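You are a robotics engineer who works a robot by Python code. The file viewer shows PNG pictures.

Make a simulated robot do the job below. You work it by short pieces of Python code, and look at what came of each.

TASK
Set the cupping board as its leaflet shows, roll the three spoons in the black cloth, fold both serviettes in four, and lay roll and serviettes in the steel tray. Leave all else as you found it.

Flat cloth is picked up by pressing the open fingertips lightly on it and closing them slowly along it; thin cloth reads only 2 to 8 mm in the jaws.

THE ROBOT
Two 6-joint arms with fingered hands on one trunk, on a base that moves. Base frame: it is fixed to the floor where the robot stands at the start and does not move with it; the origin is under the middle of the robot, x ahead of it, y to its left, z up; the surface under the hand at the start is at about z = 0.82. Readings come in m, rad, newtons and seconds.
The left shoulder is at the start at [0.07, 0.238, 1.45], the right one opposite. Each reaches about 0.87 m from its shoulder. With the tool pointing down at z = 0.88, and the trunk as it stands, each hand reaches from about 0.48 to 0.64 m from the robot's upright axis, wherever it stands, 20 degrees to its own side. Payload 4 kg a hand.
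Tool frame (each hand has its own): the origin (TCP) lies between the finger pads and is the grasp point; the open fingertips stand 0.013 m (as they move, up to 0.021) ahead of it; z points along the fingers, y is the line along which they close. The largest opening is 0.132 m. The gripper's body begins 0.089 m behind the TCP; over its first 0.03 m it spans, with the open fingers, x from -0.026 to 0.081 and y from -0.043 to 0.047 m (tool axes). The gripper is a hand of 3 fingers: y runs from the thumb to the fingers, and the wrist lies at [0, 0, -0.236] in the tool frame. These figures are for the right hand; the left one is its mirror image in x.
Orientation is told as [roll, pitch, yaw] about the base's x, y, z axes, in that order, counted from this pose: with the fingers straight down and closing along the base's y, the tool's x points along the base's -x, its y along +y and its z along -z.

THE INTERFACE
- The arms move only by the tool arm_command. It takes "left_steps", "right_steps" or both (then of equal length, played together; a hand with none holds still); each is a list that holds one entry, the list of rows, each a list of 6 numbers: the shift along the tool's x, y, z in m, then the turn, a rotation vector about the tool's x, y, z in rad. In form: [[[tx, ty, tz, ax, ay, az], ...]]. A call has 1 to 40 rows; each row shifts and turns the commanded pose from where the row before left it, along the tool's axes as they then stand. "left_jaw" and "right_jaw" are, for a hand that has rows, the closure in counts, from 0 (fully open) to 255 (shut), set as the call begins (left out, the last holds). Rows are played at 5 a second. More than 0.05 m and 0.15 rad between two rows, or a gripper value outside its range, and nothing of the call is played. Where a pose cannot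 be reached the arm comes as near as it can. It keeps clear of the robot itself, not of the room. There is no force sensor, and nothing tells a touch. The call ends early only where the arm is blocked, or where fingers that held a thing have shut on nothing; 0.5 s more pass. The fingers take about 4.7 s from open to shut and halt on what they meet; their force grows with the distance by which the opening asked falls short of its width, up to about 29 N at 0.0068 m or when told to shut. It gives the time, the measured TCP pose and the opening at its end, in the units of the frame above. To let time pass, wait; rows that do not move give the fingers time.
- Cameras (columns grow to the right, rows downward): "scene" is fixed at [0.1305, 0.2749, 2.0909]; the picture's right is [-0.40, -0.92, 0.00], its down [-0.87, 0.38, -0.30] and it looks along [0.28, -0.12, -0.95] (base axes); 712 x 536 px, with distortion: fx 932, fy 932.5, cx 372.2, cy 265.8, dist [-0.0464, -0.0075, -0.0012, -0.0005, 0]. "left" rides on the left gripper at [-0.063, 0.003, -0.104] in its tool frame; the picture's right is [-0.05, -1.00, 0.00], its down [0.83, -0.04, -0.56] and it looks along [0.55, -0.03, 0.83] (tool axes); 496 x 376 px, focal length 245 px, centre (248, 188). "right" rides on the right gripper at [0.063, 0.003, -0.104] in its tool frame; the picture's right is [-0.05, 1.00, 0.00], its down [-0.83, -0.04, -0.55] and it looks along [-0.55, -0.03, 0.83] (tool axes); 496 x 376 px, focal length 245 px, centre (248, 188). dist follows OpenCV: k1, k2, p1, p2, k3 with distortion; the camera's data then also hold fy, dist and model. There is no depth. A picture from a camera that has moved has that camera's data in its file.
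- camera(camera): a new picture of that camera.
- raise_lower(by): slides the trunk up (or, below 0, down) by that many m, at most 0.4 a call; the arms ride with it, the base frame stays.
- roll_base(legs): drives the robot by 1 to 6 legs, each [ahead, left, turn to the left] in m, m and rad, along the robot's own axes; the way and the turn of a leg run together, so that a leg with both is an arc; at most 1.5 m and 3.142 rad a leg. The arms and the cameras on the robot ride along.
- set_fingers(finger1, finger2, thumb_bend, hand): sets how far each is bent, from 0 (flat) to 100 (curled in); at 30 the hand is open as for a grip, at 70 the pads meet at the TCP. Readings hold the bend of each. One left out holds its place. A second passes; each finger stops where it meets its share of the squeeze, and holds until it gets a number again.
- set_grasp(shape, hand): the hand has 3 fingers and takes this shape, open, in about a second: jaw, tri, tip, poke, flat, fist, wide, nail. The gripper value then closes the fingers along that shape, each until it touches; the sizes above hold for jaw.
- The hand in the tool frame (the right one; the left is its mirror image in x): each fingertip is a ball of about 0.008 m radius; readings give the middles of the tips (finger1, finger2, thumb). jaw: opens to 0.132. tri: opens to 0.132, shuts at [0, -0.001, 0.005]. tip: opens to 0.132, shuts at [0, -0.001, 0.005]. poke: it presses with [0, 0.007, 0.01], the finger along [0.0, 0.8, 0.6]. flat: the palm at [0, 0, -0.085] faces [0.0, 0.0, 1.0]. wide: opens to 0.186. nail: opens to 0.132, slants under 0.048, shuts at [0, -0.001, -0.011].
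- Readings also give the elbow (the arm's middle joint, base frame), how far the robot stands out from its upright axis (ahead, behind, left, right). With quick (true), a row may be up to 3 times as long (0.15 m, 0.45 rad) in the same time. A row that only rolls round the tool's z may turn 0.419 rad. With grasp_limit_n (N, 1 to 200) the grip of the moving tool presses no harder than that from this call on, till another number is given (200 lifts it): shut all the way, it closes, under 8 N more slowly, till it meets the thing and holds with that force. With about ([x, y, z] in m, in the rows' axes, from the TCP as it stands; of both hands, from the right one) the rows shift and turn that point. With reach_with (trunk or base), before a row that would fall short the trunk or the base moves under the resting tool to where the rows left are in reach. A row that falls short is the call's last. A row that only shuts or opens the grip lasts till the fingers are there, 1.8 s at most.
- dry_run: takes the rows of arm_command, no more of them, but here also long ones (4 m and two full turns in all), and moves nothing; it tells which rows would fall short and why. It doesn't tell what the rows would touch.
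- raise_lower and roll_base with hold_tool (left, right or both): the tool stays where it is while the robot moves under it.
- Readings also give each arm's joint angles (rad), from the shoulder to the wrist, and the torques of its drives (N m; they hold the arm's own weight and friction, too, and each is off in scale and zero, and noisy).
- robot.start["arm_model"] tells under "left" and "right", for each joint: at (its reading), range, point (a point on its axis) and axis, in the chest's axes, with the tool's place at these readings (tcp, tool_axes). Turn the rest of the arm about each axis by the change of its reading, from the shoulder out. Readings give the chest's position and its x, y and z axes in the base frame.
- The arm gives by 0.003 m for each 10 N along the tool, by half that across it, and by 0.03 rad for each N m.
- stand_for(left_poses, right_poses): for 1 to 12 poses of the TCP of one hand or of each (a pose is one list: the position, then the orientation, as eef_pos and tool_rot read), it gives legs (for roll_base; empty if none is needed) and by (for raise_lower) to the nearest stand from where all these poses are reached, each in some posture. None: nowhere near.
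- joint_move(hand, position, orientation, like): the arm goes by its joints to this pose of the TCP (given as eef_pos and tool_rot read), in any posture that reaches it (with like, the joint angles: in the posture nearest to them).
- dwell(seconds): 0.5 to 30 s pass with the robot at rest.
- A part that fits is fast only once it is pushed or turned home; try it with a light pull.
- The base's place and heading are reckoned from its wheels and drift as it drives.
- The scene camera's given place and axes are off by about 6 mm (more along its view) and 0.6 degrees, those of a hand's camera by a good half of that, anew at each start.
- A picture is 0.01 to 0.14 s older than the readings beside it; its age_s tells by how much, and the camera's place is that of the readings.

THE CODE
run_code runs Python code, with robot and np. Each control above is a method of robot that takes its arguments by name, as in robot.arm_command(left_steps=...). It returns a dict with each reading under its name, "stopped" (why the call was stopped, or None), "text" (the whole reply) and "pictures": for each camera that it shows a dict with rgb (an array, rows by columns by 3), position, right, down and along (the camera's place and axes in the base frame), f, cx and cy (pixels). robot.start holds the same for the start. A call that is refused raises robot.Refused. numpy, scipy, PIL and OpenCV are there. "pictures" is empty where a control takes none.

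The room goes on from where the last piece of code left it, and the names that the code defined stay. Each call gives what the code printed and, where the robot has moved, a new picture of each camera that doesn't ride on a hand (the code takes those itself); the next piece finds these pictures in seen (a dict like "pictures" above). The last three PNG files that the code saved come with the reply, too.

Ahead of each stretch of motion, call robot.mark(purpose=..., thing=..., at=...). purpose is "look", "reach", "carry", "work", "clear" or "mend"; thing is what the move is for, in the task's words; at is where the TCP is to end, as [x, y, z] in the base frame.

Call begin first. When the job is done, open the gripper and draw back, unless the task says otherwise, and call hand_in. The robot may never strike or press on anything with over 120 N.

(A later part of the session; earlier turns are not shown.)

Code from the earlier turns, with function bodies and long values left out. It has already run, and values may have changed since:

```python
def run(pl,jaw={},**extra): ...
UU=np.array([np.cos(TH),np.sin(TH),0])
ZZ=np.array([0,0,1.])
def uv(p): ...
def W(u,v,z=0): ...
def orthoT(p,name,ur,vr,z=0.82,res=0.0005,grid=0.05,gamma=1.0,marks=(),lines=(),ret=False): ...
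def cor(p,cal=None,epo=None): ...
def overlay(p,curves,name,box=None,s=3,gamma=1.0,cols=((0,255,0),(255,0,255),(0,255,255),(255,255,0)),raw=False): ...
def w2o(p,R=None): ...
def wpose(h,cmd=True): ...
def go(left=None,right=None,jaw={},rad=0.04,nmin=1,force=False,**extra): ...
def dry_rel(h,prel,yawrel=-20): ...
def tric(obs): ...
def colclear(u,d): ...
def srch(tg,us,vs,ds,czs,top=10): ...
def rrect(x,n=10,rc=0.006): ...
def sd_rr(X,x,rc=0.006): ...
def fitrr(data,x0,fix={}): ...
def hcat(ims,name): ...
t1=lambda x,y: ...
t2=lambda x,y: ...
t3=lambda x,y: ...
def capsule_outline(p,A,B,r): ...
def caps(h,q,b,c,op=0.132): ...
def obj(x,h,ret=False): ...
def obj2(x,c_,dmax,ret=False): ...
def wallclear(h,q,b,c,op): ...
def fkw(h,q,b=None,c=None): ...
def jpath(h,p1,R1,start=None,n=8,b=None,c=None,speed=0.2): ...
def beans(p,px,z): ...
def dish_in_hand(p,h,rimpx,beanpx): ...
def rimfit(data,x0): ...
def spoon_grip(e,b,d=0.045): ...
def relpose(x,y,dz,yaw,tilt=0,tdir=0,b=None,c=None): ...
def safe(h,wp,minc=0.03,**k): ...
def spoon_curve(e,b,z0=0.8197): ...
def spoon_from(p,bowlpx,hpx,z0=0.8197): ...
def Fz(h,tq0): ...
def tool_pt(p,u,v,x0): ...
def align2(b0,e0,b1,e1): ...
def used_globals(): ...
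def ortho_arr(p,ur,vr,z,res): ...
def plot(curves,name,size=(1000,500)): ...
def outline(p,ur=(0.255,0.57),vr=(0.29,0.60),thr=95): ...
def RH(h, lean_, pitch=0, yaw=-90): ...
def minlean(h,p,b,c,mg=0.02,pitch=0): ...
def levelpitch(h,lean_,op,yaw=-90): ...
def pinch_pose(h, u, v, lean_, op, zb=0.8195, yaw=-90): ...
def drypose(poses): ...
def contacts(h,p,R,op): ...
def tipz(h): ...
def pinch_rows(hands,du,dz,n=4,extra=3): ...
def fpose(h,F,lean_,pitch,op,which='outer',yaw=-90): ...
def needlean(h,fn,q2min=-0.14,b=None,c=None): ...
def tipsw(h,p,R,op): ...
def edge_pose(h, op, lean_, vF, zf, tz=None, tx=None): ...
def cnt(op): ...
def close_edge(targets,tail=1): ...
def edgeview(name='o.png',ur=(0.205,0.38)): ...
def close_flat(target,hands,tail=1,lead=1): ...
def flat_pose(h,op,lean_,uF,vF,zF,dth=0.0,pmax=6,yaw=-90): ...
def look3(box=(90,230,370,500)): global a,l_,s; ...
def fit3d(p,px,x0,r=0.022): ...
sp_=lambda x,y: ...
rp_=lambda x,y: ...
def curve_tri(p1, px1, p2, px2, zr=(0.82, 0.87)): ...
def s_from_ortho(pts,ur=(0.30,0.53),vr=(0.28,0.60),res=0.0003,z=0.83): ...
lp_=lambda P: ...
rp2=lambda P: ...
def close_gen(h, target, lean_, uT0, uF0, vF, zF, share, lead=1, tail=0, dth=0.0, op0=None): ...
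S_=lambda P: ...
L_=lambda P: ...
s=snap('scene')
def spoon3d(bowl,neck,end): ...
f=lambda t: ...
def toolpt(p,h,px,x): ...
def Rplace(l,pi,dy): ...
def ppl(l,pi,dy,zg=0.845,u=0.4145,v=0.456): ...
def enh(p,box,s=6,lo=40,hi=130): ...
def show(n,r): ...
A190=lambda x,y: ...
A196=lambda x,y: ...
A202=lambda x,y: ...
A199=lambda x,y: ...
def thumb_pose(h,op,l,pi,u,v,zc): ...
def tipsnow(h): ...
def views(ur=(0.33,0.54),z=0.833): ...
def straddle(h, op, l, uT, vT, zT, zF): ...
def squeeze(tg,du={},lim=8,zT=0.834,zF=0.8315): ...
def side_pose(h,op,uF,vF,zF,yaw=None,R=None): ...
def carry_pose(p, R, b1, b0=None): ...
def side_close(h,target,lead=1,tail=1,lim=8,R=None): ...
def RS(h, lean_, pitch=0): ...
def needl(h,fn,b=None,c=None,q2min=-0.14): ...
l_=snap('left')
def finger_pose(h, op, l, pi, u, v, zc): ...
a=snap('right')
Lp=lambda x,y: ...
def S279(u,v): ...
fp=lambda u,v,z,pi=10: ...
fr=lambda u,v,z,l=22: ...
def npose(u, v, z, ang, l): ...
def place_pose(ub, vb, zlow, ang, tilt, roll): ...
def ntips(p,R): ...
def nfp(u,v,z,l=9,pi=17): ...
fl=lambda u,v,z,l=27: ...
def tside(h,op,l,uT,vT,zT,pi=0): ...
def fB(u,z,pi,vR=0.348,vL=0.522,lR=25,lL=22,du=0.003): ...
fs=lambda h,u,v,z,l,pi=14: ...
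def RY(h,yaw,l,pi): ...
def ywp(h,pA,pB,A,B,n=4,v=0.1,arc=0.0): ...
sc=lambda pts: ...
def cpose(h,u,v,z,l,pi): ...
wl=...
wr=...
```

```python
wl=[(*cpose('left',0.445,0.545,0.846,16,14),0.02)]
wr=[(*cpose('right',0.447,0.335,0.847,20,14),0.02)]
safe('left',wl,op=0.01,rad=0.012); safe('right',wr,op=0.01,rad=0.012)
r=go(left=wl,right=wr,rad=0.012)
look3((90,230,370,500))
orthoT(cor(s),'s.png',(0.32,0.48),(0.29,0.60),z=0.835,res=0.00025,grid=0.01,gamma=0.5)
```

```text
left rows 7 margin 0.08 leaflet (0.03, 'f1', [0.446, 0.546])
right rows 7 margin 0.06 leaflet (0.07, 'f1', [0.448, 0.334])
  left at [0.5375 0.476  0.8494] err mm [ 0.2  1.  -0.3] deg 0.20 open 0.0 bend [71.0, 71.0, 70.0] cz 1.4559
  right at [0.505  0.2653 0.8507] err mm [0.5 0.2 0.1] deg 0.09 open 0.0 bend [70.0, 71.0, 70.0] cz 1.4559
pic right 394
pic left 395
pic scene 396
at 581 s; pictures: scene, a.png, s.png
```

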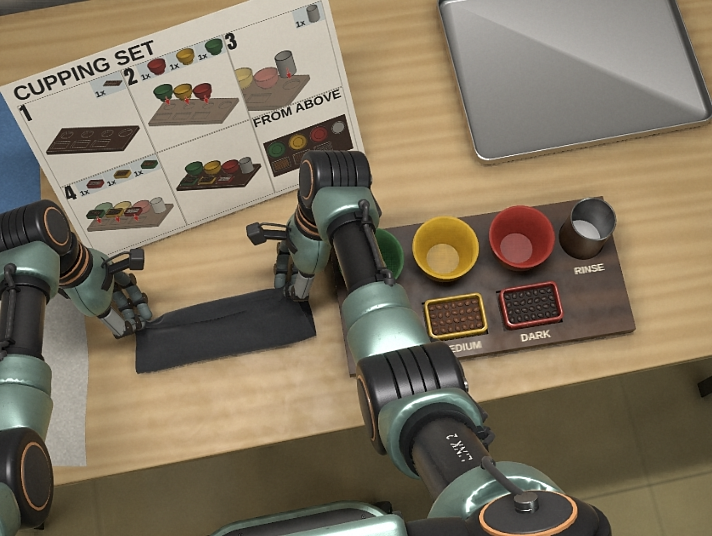

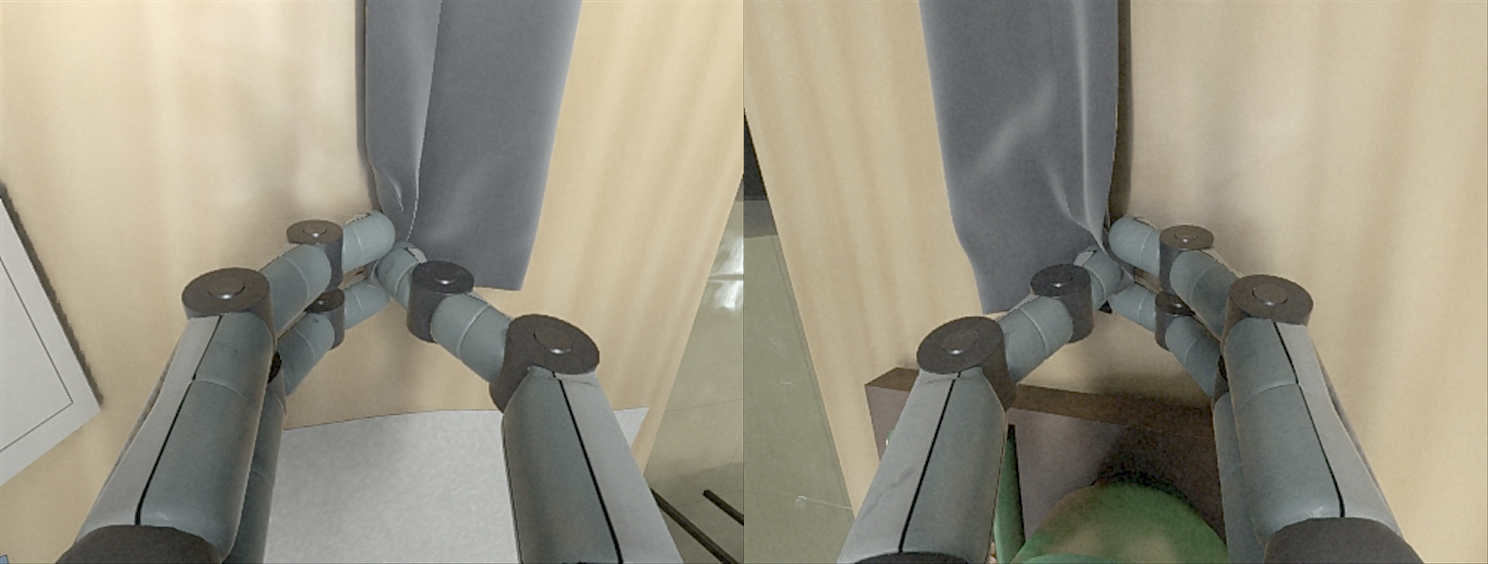

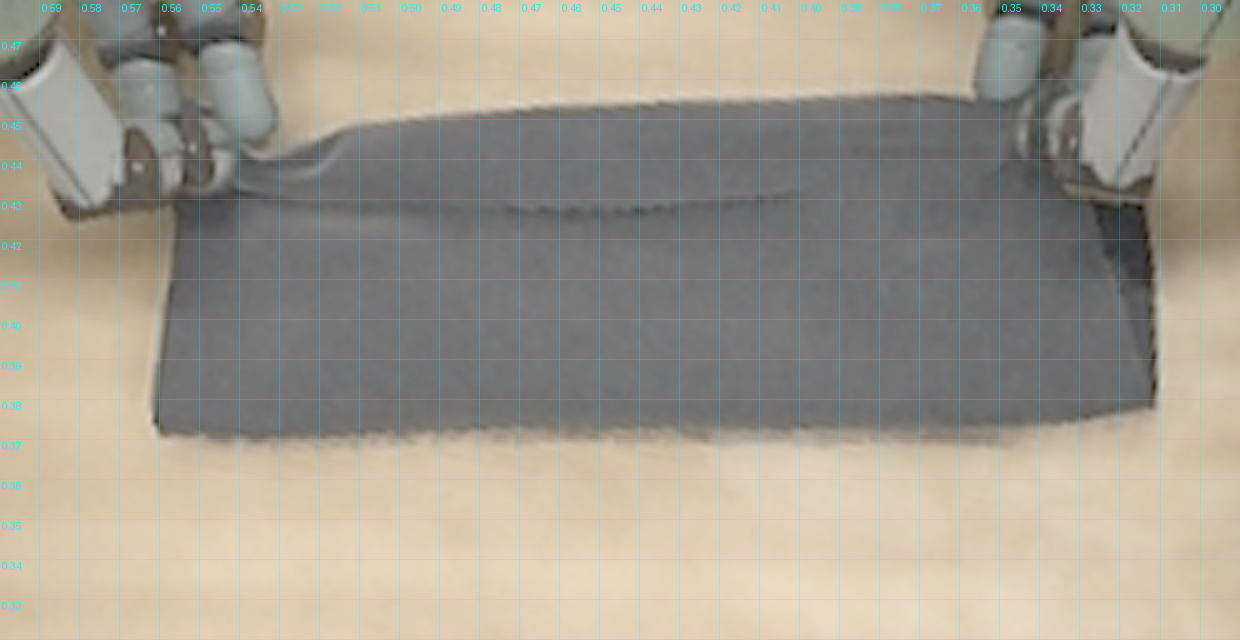

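```python
wl=[(*cpose('left',0.449,0.545,0.8355,16,8),0.015)]
wr=[(*cpose('right',0.449,0.335,0.8365,20.5,8),0.015)]
r=go(left=wl,right=wr); print(tipsnow('left'),tipsnow('right'))
TA={'left':(0.545,17),'right':(0.335,22)}
tp_=lambda h,op,u,z,pi,dv=0,dl=0:thumb_pose(h,op,TA[h][1]+dl,pi,u,TA[h][0]+dv,z)
pl={h:[w2o(*tp_(h,op,u,z,pi)) for op,u,z,pi in ((0.002,0.442,0.8365,6),(0.008,0.442,0.836,3),(0.014,0.442,0.835,0),(0.019,0.443,0.834,-3),(0.022,0.444,0.833,-6),(0.022,0.445,0.8325,-8))] for h in TA}
r=run(pl,{'left':cnt(0.022),'right':cnt(0.022)})
print(tipsnow('left'),tipsnow('right'))
look3((90,230,370,500))
```

```text
left at [0.5415 0.4748 0.8397] err mm [0.6 0.3 0.4] deg 0.15 open 0.0 bend [71.0, 72.0, 70.0] cz 1.456
  right at [0.5061 0.2646 0.8409] err mm [-0.  -0.2  0.7] deg 0.34 open 0.0 bend [70.0, 71.0, 70.0] cz 1.456
[(np.float64(0.4535), np.float64(0.5329), np.float64(0.8363)), (np.float64(0.4513), np.float64(0.5555), np.float64(0.8296)), (np.float64(0.4416), np.float64(0.5444), np.float64(0.8363))] [(np.float64(0.456), np.float64(0.3476), np.float64(0.8367)), (np.float64(0.4525), np.float64(0.3241), np.float64(0.8302)), (np.float64(0.4439), np.float64(0.3353), np.float64(0.8352))]
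  left at [0.555  0.4725 0.8388] err mm [-0.4  0.3 -0.5] deg 0.40 open 0.0246 bend [64.0, 63.0, 62.0] cz 1.4559
  right at [0.5209 0.2624 0.8398] err mm [0.3 0.2 0.7] deg 0.38 open 0.024 bend [63.0, 63.0, 62.0] cz 1.4559
[(np.float64(0.4829), np.float64(0.5328), np.float64(0.841)), (np.float64(0.4846), np.float64(0.5558), np.float64(0.8327)), (np.float64(0.4443), np.float64(0.5448), np.float64(0.8326))] [(np.float64(0.4836), np.float64(0.346), np.float64(0.8417)), (np.float64(0.4851), np.float64(0.3242), np.float64(0.8321)), (np.float64(0.4448), np.float64(0.3349), np.float64(0.8329))]
pic right 397
pic left 398
pic scene 399
at 584 s; pictures: scene, a.png, s.png
```

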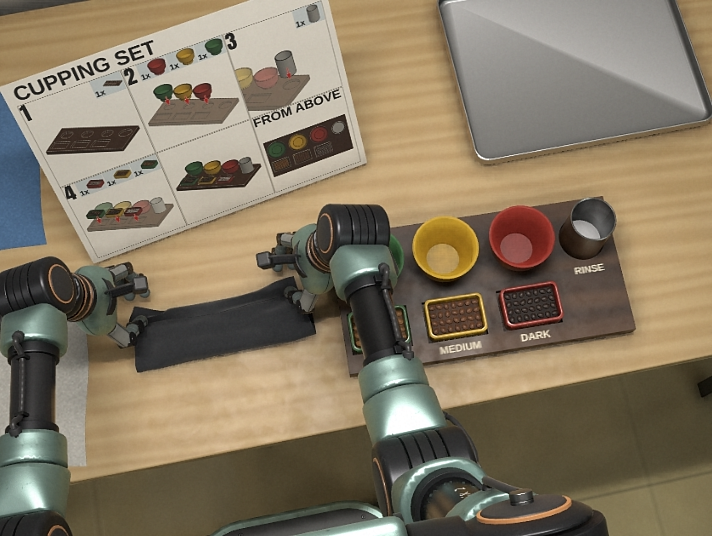

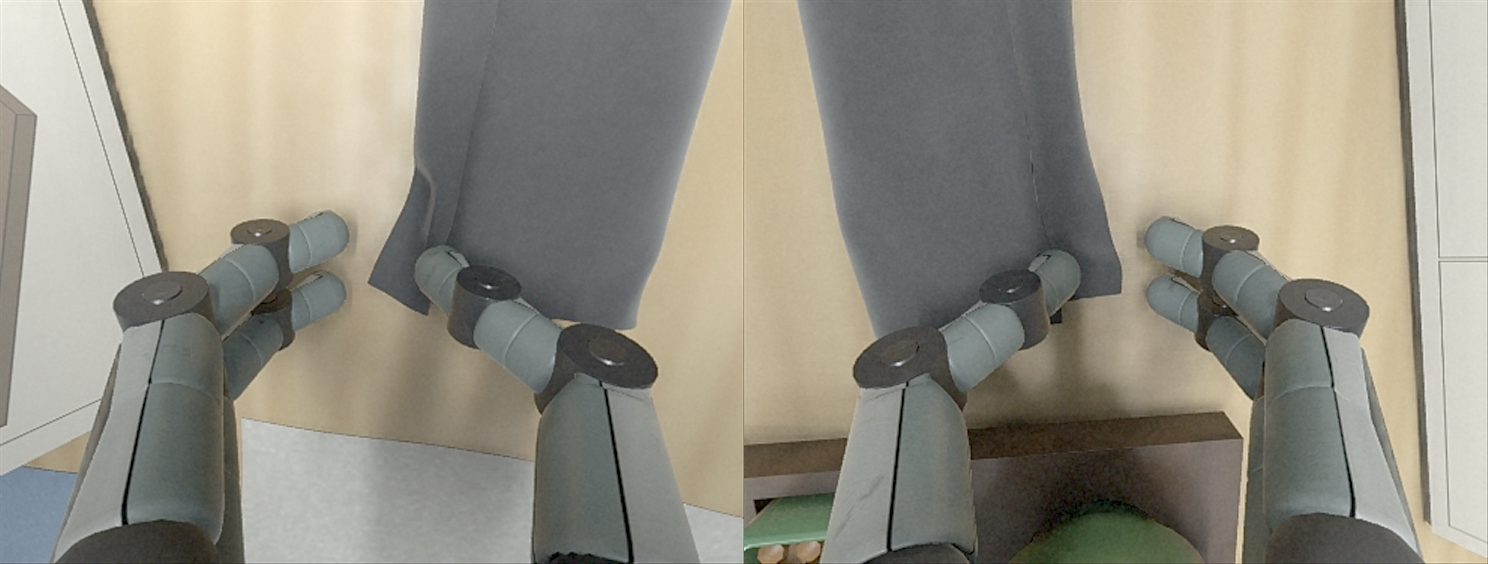

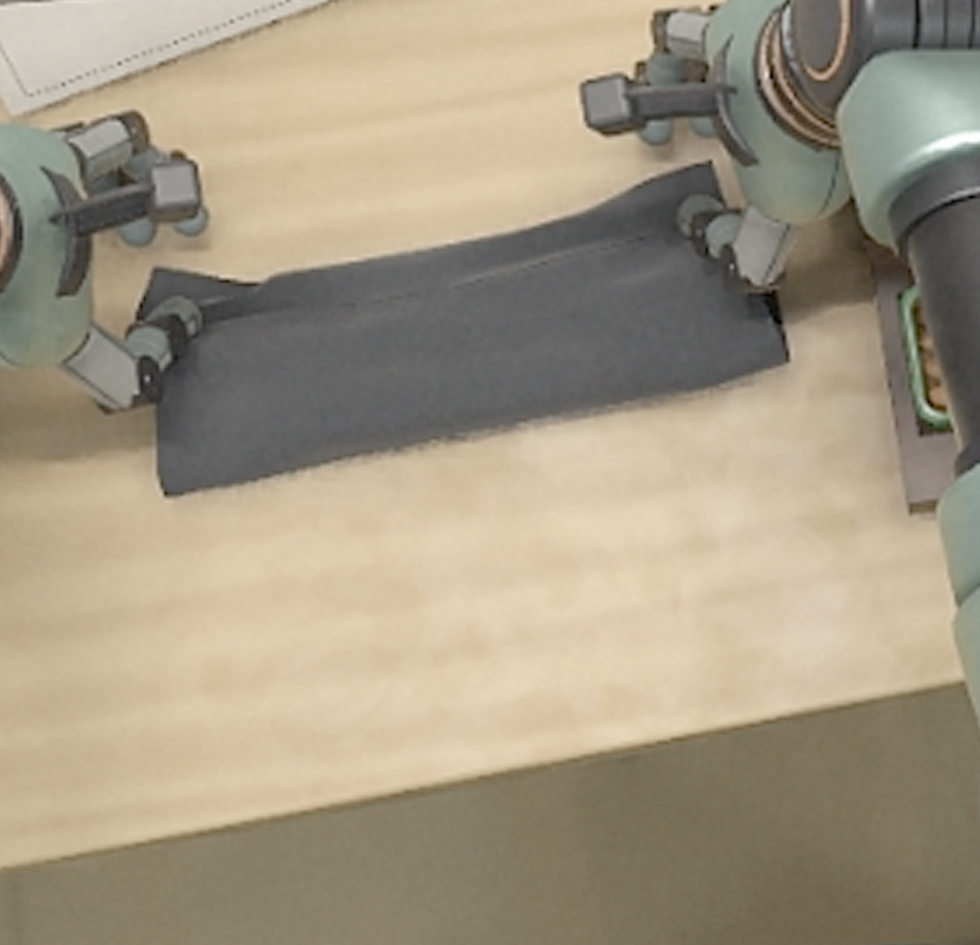

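```python
edge_s=sc([(205,322),(260,316),(330,308),(400,298),(450,288),(520,268),(590,250),(650,236),(675,230)])
lip_s=sc([(265,281),(290,272),(350,263),(450,243),(520,228),(590,210),(640,180)])
eL=np.array([(497,3),(490,60),(478,100),(468,150),(460,200),(450,238)])/1.5
eR=(np.array([(1011,3),(1018,60),(1027,115),(1032,160),(1038,210),(1046,240)])-[744,0])/1.5
fL=np.array([(424,3),(419,60),(416,110),(415,155)])/1.5
fR=(np.array([(1072,3),(1075,60),(1083,115),(1095,170),(1107,210)])-[744,0])/1.5
print(curve_tri(l_,eL,s,edge_s)); print(curve_tri(a,eR,s,edge_s)); print(curve_tri(l_,fL,s,lip_s,zr=(0.815,0.86))); print(curve_tri(a,fR,s,lip_s,zr=(0.815,0.86)))
hcat([enh(l_,(230,0,415,240),3.8,40,130),enh(a,(110,0,295,240),3.8,40,130)],'a.png')
```

```text
[[0.4369 0.4671 0.8305 0.1   ]
 [0.4371 0.4818 0.832  0.1   ]
 [0.4386 0.4918 0.8285 0.1   ]
 [0.4398 0.5063 0.828  0.1   ]
 [0.4406 0.522  0.829  0.    ]
 [0.4422 0.5351 0.827  0.1   ]]
[[0.4381 0.4202 0.833  0.1   ]
 [0.439  0.4037 0.835  0.1   ]
 [0.4402 0.388  0.834  0.1   ]
 [0.4408 0.374  0.8355 0.1   ]
 [0.4414 0.358  0.836  0.1   ]
 [0.443  0.3477 0.8325 0.1   ]]
[[0.4576 0.4637 0.821  0.1   ]
 [0.4578 0.4791 0.82   0.1   ]
 [0.4574 0.4944 0.823  0.    ]
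 [0.4566 0.5084 0.823  0.    ]]
[[0.4569 0.4236 0.8265 0.    ]
 [0.4567 0.4058 0.829  0.1   ]
 [0.4584 0.3891 0.828  0.1   ]
 [0.4613 0.3706 0.8315 0.1   ]
 [0.4641 0.3571 0.839  0.1   ]]
at 584 s; pictures: a.png
```

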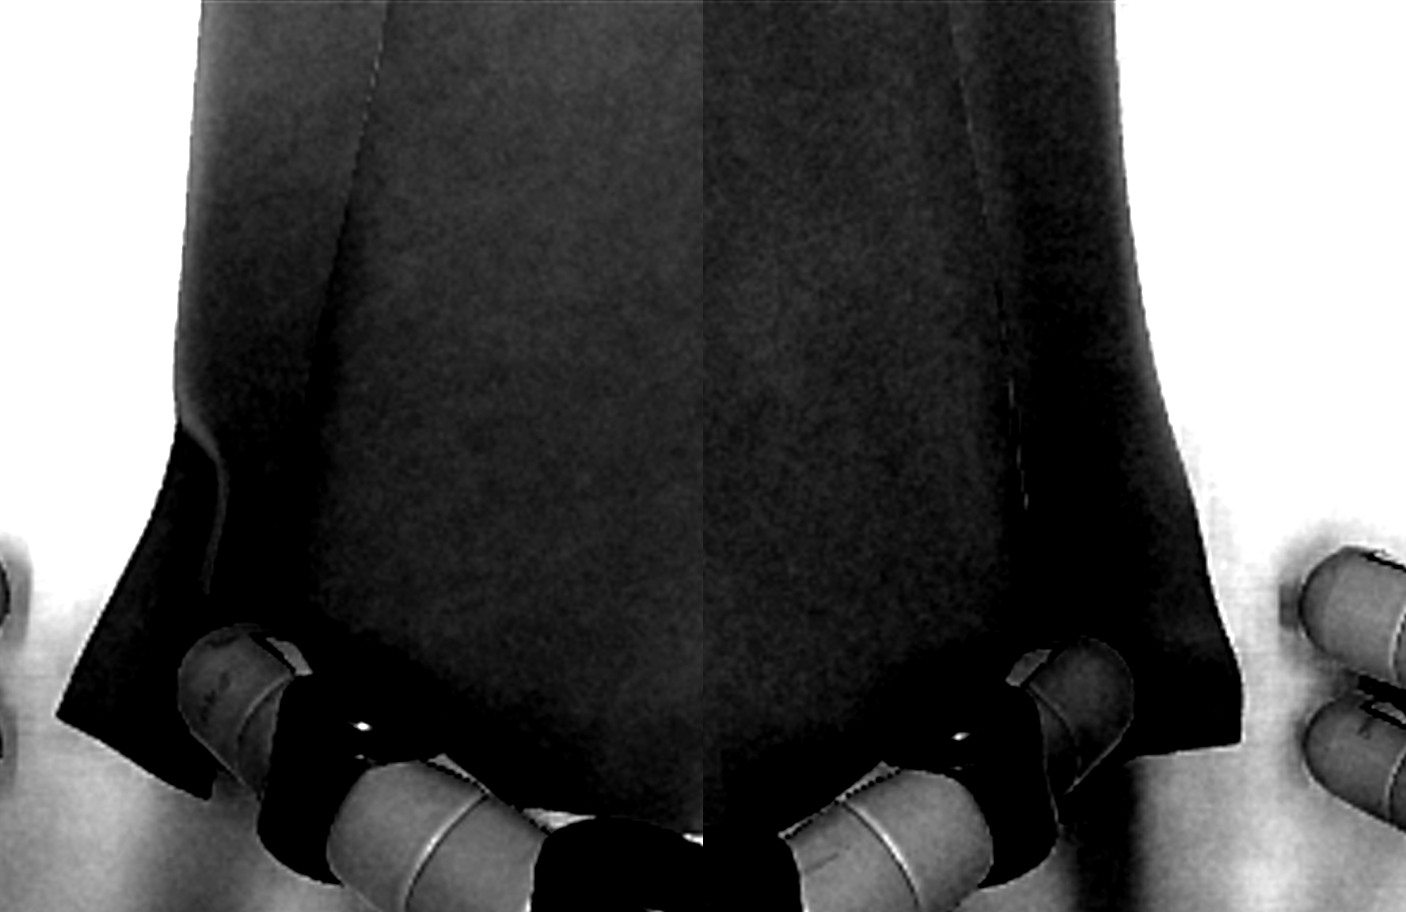

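```python
wp={h:[(*tp_(h,0.024,0.460,0.8318,-10),0.02),(*tp_(h,0.024,0.478,0.8312,-12),0.02)] for h in TA}
for h in TA: safe(h,wp[h],op=0.0,minc=0.01)
r=go(left=wp['left'],right=wp['right'])
print(tipsnow('left'),tipsnow('right'))
look3((90,230,370,500))
```

```text
left rows 9 margin 0.07 leaflet (0.015, 'f1', [0.498, 0.546])
right rows 9 margin 0.06 leaflet (0.055, 'f1', [0.498, 0.333])
  left at [0.5887 0.467  0.8404] err mm [0.3 0.3 0.9] deg 0.33 open 0.0218 bend [64.0, 63.0, 64.0] cz 1.4559
  right at [0.5544 0.2563 0.8396] err mm [ 0.7 -0.5  0.2] deg 0.39 open 0.0242 bend [63.0, 63.0, 62.0] cz 1.4559
[(np.float64(0.5162), np.float64(0.5328), np.float64(0.8425)), (np.float64(0.5184), np.float64(0.5558), np.float64(0.8344)), (np.float64(0.479), np.float64(0.5448), np.float64(0.831))] [(np.float64(0.5168), np.float64(0.346), np.float64(0.8432)), (np.float64(0.5191), np.float64(0.3242), np.float64(0.8338)), (np.float64(0.4788), np.float64(0.3349), np.float64(0.8318))]
pic right 400
pic left 401
pic scene 402
at 587 s; pictures: scene, a.png, s.png
```

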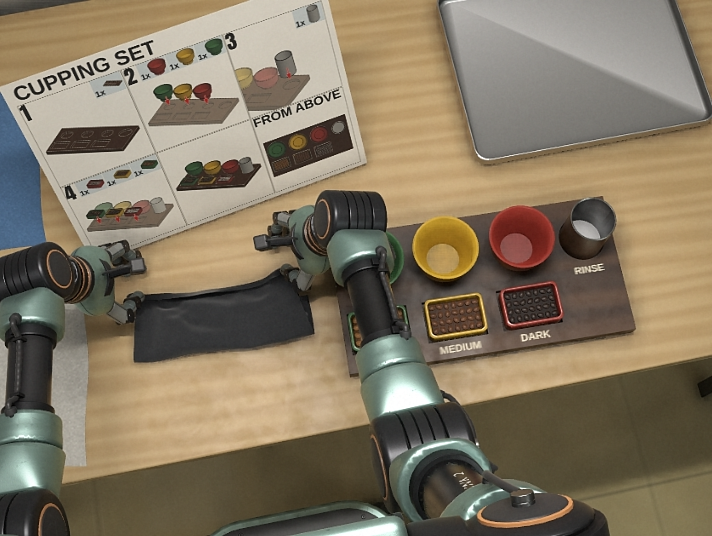

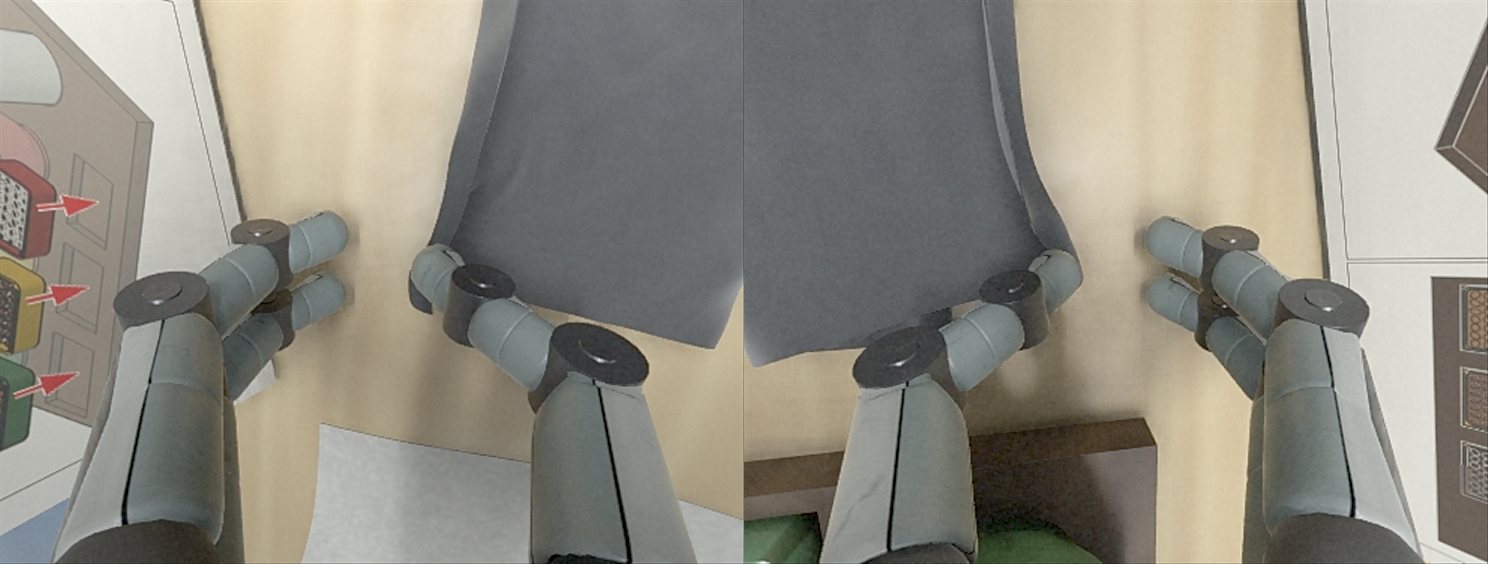

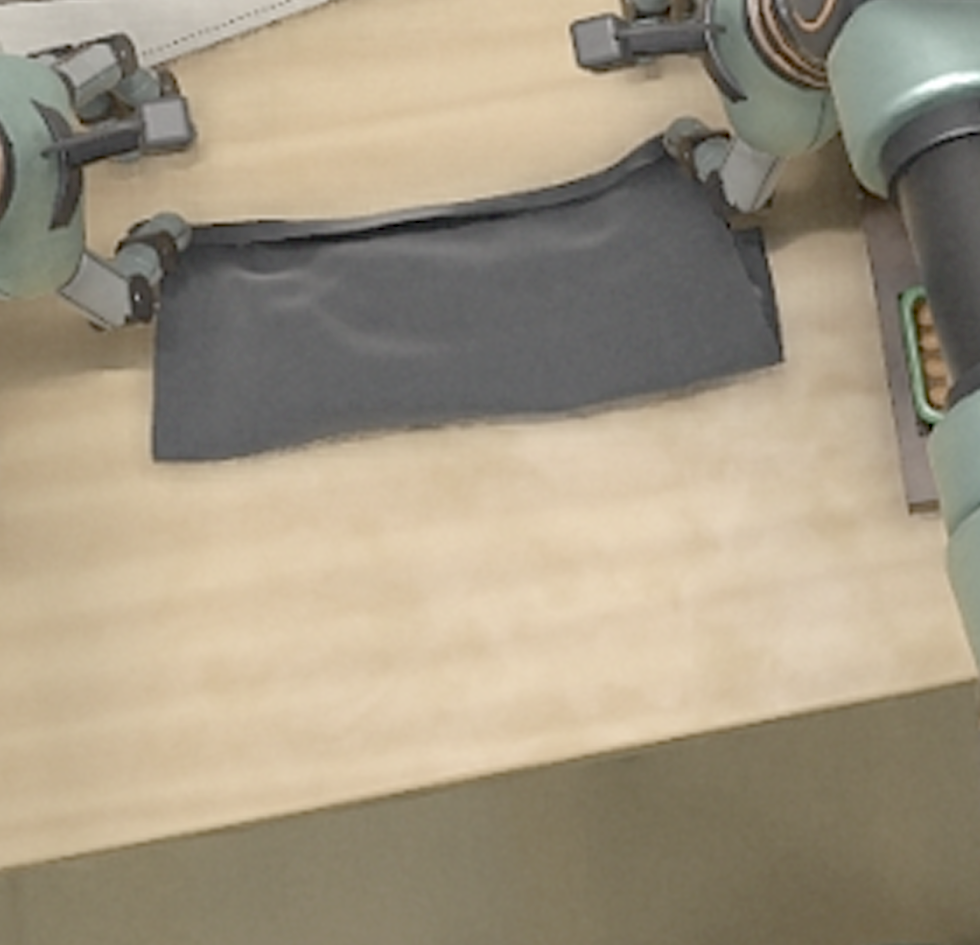

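```python
hcat([enh(l_,(230,0,415,240),3.8,20,110),enh(a,(110,0,295,240),3.8,20,110)],'a.png')
enh(s,(125,250,325,380),7.5,15,100).save('b.png')
orthoT(cor(s),'s.png',(0.34,0.52),(0.29,0.60),z=0.83,res=0.00025,grid=0.01,gamma=0.5)
```

```text
at 587 s; pictures: a.png, b.png, s.png
```

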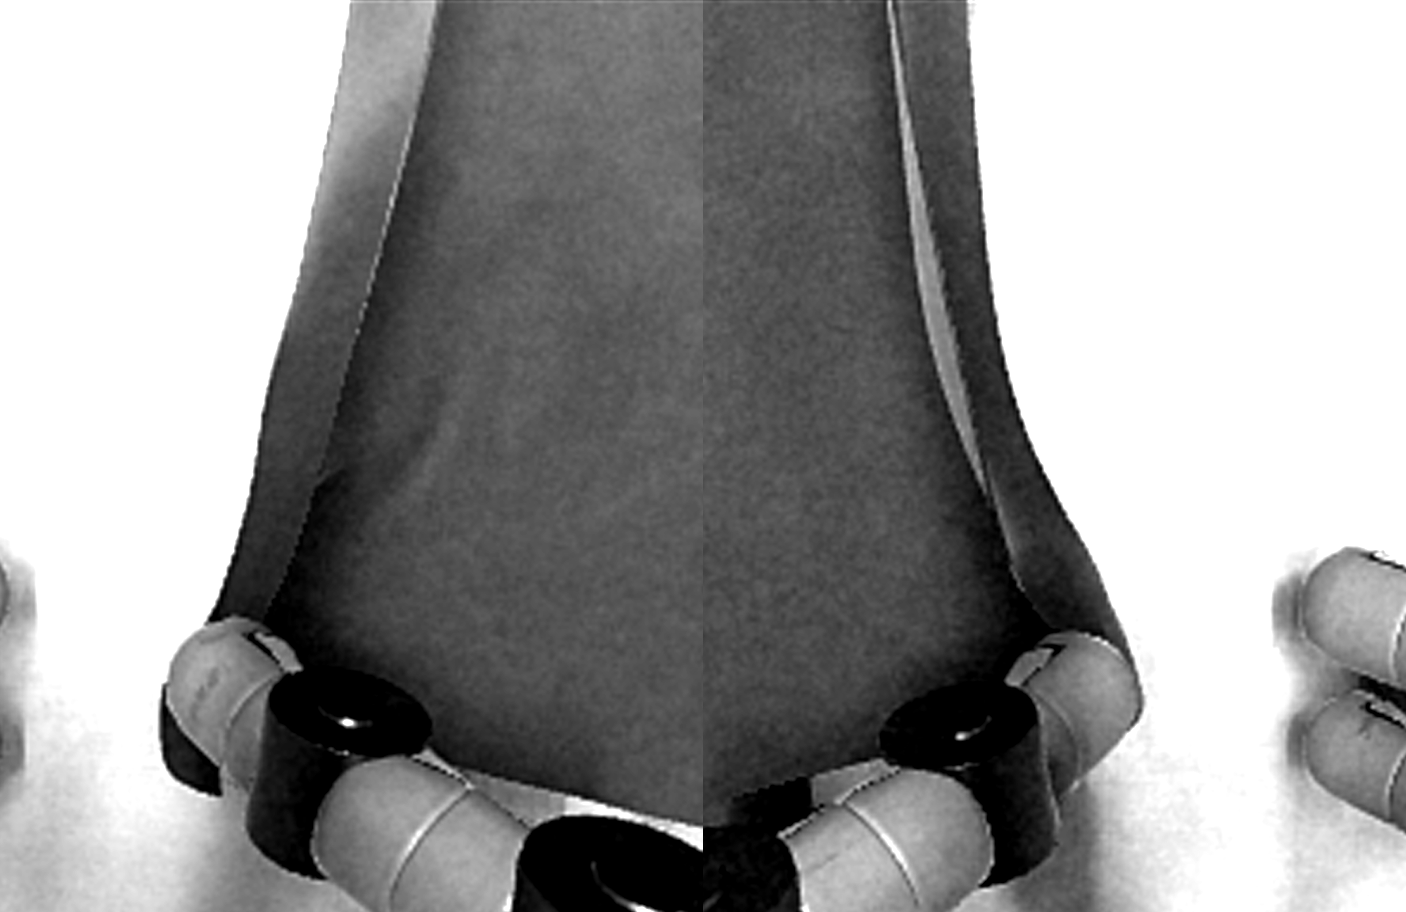

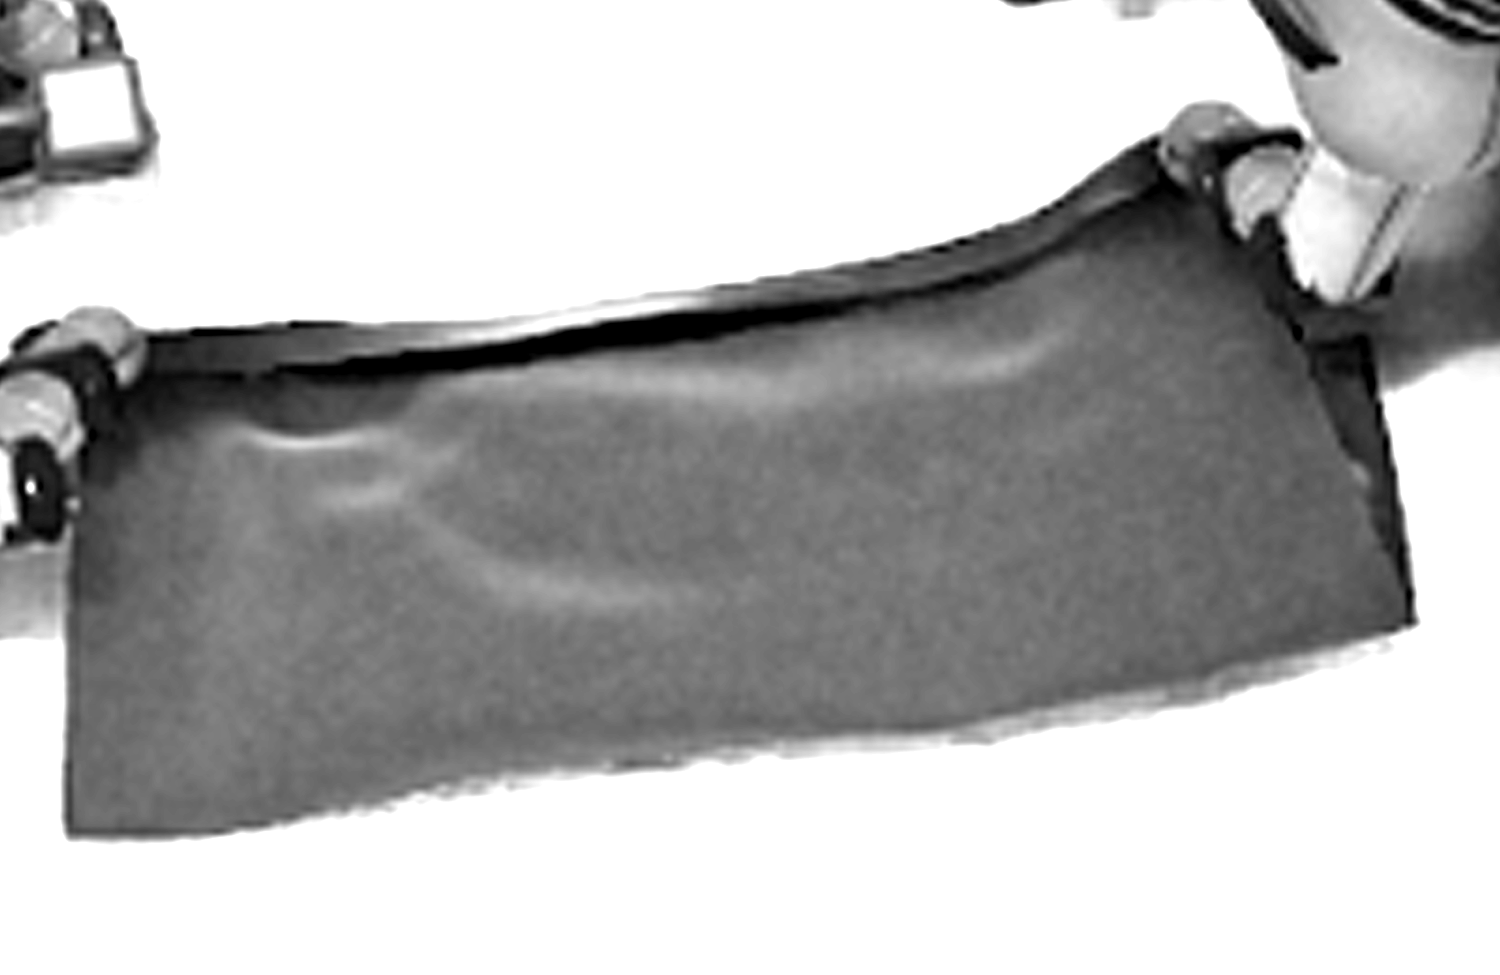

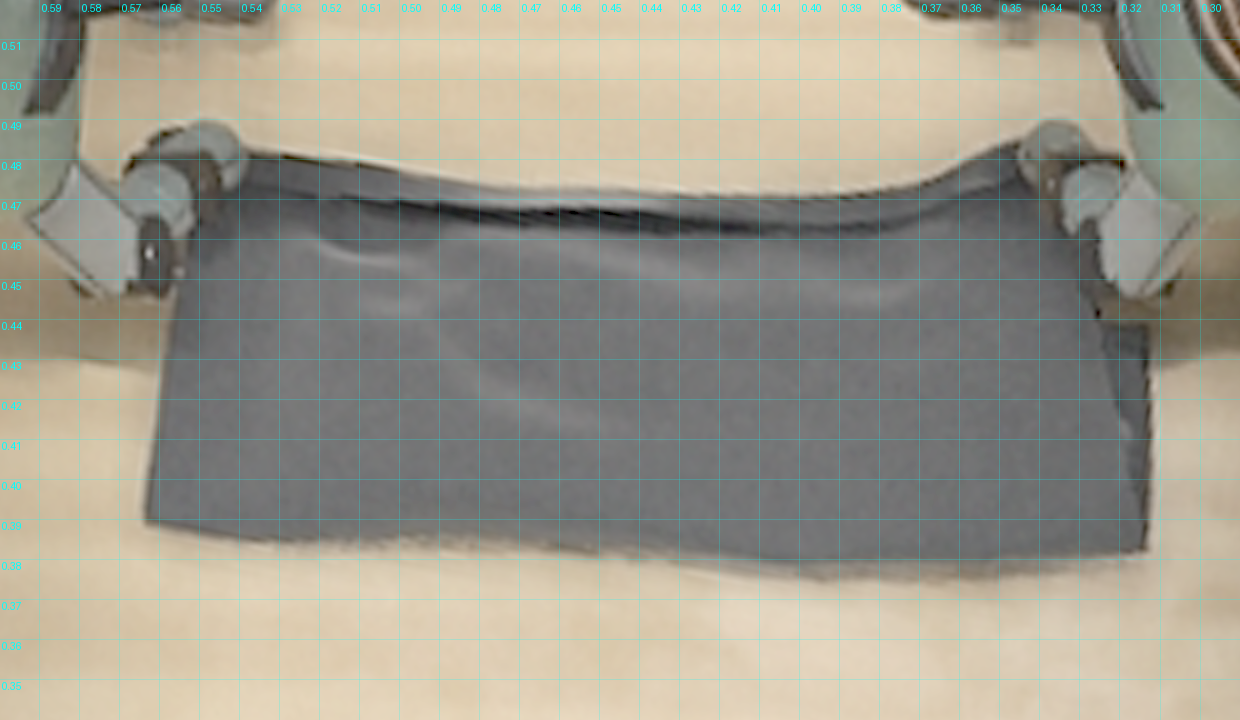

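```python
sb=lambda pts:np.array(pts,float)/7.5+[125,250]
edge_s=sb([(150,372),(250,370),(350,360),(450,343),(550,325),(650,312),(750,303),(850,293),(950,281),(1030,258),(1100,222),(1160,190)])
far_s=sb([(150,333),(300,323),(450,322),(550,312),(650,297),(750,283),(850,265),(950,240),(1030,213),(1100,172),(1150,138)])
eL=np.array([(436,5),(415,110),(385,230),(355,350),(320,480),(290,570)])/3.8+[230,0]
fL=np.array([(349,5),(332,110),(310,230),(280,350),(257,470),(235,570)])/3.8+[230,0]
eR=(np.array([(893,5),(908,110),(930,230),(955,350),(985,480),(1015,570)])-[703,0])/3.8+[110,0]
fR=(np.array([(968,5),(975,110),(985,230),(1002,350),(1045,480),(1098,570)])-[703,0])/3.8+[110,0]
print(curve_tri(l_,eL,s,edge_s)); print(curve_tri(a,eR,s,edge_s)); print(curve_tri(l_,fL,s,far_s,zr=(0.815,0.86))); print(curve_tri(a,fR,s,far_s,zr=(0.815,0.86)))
```

```text
[[0.467  0.47   0.838  0.    ]
 [0.4675 0.4791 0.8365 0.    ]
 [0.4687 0.4903 0.8335 0.1   ]
 [0.47   0.5029 0.8305 0.1   ]
 [0.4721 0.5185 0.828  0.1   ]
 [0.4744 0.5305 0.8265 0.    ]]
[[0.465  0.4178 0.834  0.1   ]
 [0.4652 0.4082 0.8305 0.1   ]
 [0.4659 0.3963 0.825  0.1   ]
 [0.4674 0.3823 0.821  0.1   ]
 [0.47   0.3646 0.8245 0.1   ]
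 [0.4731 0.3523 0.827  0.    ]]
[[0.4751 0.4631 0.8205 0.1   ]
 [0.4758 0.4747 0.822  0.1   ]
 [0.4768 0.4885 0.824  0.    ]
 [0.4789 0.5028 0.826  0.    ]
 [0.4802 0.5177 0.829  0.1   ]
 [0.4817 0.5308 0.829  0.1   ]]
[[0.4731 0.4238 0.8225 0.    ]
 [0.4729 0.4114 0.823  0.    ]
 [0.4729 0.3964 0.825  0.1   ]
 [0.4739 0.3813 0.8265 0.1   ]
 [0.4782 0.3643 0.8265 0.1   ]
 [0.4848 0.3515 0.823  0.1   ]]
at 587 s; pictures: none, as the robot has not moved
```

```python
tq=lambda h,u,v,z,l,pi=-14:thumb_pose(h,0.023,l,pi,u,v,z)
print([needl('left',lambda l:tq('left',u,0.467,0.835,l)) for u in (0.453,0.49)],[needl('right',lambda l:tq('right',u,0.385,0.835,l)) for u in (0.453,0.49)])
wl=[(*tq('left',0.478,0.543,0.846,17,-12),0.04),(*tq('left',0.452,0.478,0.852,33),0.08),(*tq('left',0.453,0.467,0.843,35),0.04),(*tq('left',0.457,0.467,0.8375,35),0.03),(*tq('left',0.467,0.467,0.833,35),0.025),(*tq('left',0.491,0.467,0.832,34),0.025)]
safe('left',wl,op=0.0,minc=0.01,rad=0.005)
r=go(left=wl,rad=0.005)
print(tipsnow('left'))
look3((90,230,370,500))
```

```text
[32.0, 30.5] [32.0, 30.5]
left rows 16 margin 0.06 leaflet (0.013, 'f1', [0.51, 0.469])
  left at [0.5888 0.3894 0.8407] err mm [0.8 0.6 0.4] deg 0.17 open 0.0229 bend [64.0, 63.0, 64.0] cz 1.456
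[(np.float64(0.5275), np.float64(0.4562), np.float64(0.8478)), (np.float64(0.5315), np.float64(0.4758), np.float64(0.8336)), (np.float64(0.4906), np.float64(0.4669), np.float64(0.8328))]
pic right 403
pic left 404
pic scene 405
at 591 s; pictures: scene, a.png, s.png
```

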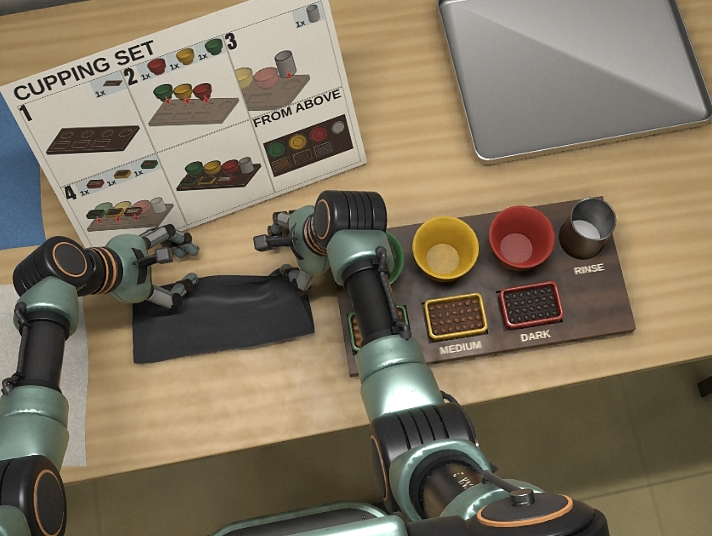

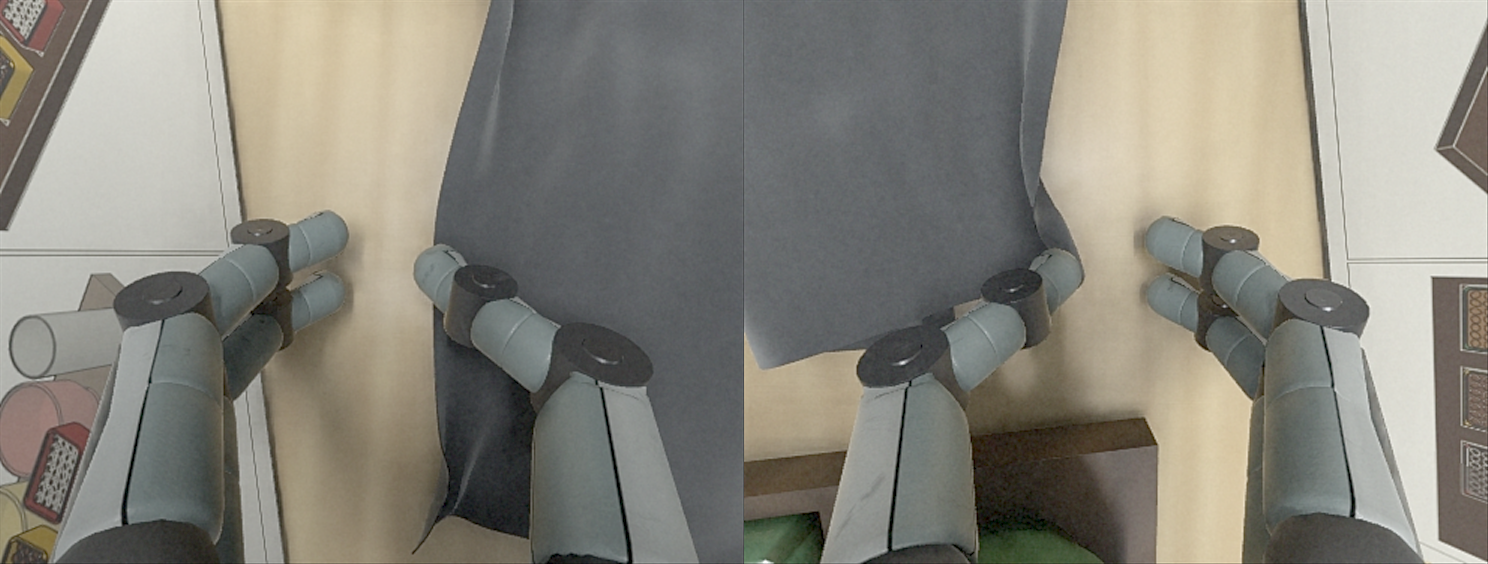

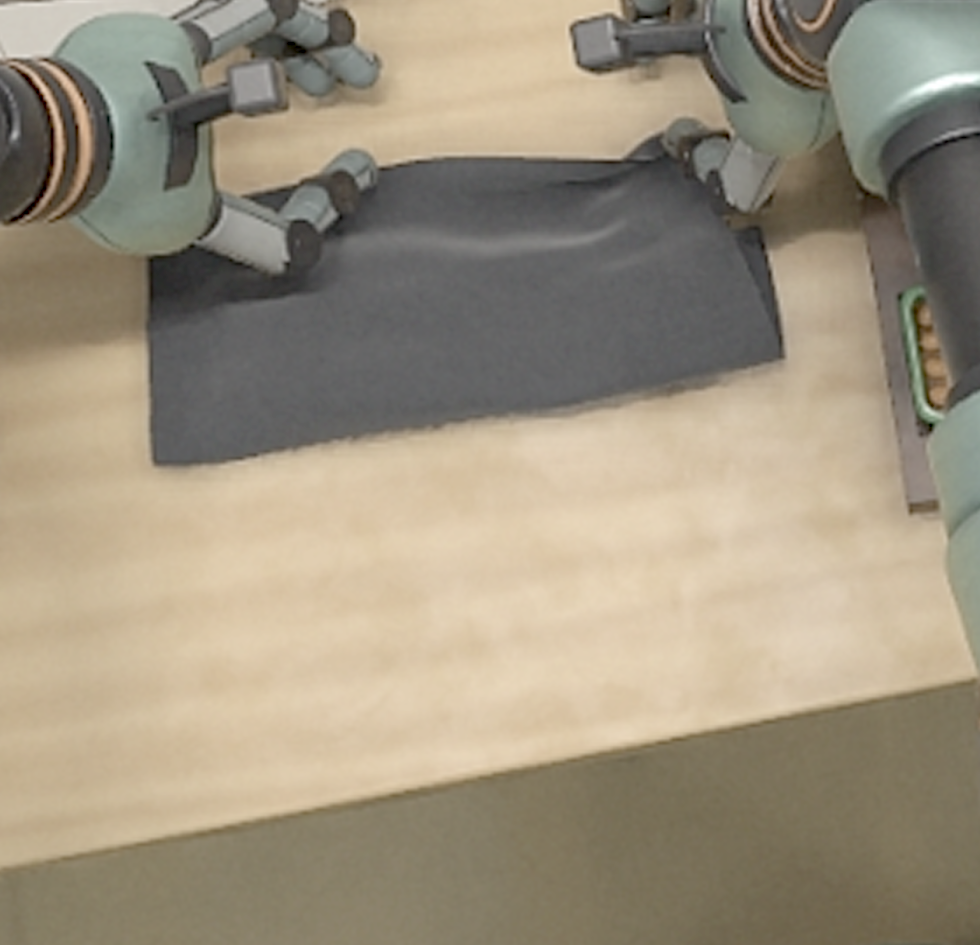

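```python
GR={'right':dict(op=0.074,uT=0.364,vT=0.351),'left':dict(op=0.086,uT=0.369,vT=0.508)}
wp={}
for h,g in GR.items():
    g['l']=needl(h,lambda l:straddle(h,g['op'],l,g['uT']-0.04,g['vT'],0.8295,0.8315))+1
    p,R=straddle(h,g['op'],g['l'],g['uT'],g['vT'],0.8295,0.8315); print(h,g['l'],[np.round([*uv(t),t[2]],3) for t in tipsw(h,p,R,g['op'])])
    p0,R0_=wpose(h)
    wp[h]=[(p0+0.012*ZZ+(0.004*UU if h=='right' else 0*UU),R0_,0.04),(W(0.455,uv(p)[1],0.876),R,0.06),(p+0.03*ZZ,R,0.04)]
    safe(h,wp[h],op=0.0,minc=0.01,rad=0.012)
robot.mark(purpose="reach",thing="roll of spoons",at=[float(x) for x in w2o(straddle('right',0.074,GR['right']['l'],0.364,0.351,0.8295,0.8315)[0])])
r=go(left=wp['left'],right=wp['right'],jaw={h:cnt(GR[h]['op']) for h in GR},rad=0.012)
look3((90,230,370,500))
orthoT(cor(s),'s.png',(0.34,0.52),(0.29,0.60),z=0.83,res=0.00025,grid=0.01,gamma=0.5)
```

```text
right 27.5 [array([0.454, 0.362, 0.843]), array([0.455, 0.341, 0.831]), array([0.364, 0.351, 0.83 ])]
right rows 12 margin 0.05 leaflet (0.057, 'f1', [0.5, 0.333])
left 25.5 [array([0.471, 0.497, 0.842]), array([0.472, 0.518, 0.831]), array([0.369, 0.508, 0.83 ])]
left rows 12 margin 0.05 leaflet (0.017, 'f1', [0.51, 0.469])
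  left at [0.5067 0.4437 0.8671] err mm [ 0.3  0.3 -0.2] deg 0.32 open 0.0838 bend [44.0, 44.0, 45.0] cz 1.4559
  right at [0.4695 0.286  0.8678] err mm [ 0.3 -0.6  0.4] deg 0.26 open 0.0744 bend [48.0, 48.0, 48.0] cz 1.4559
pic right 406
pic left 407
pic scene 408
at 593 s; pictures: scene, a.png, s.png
```

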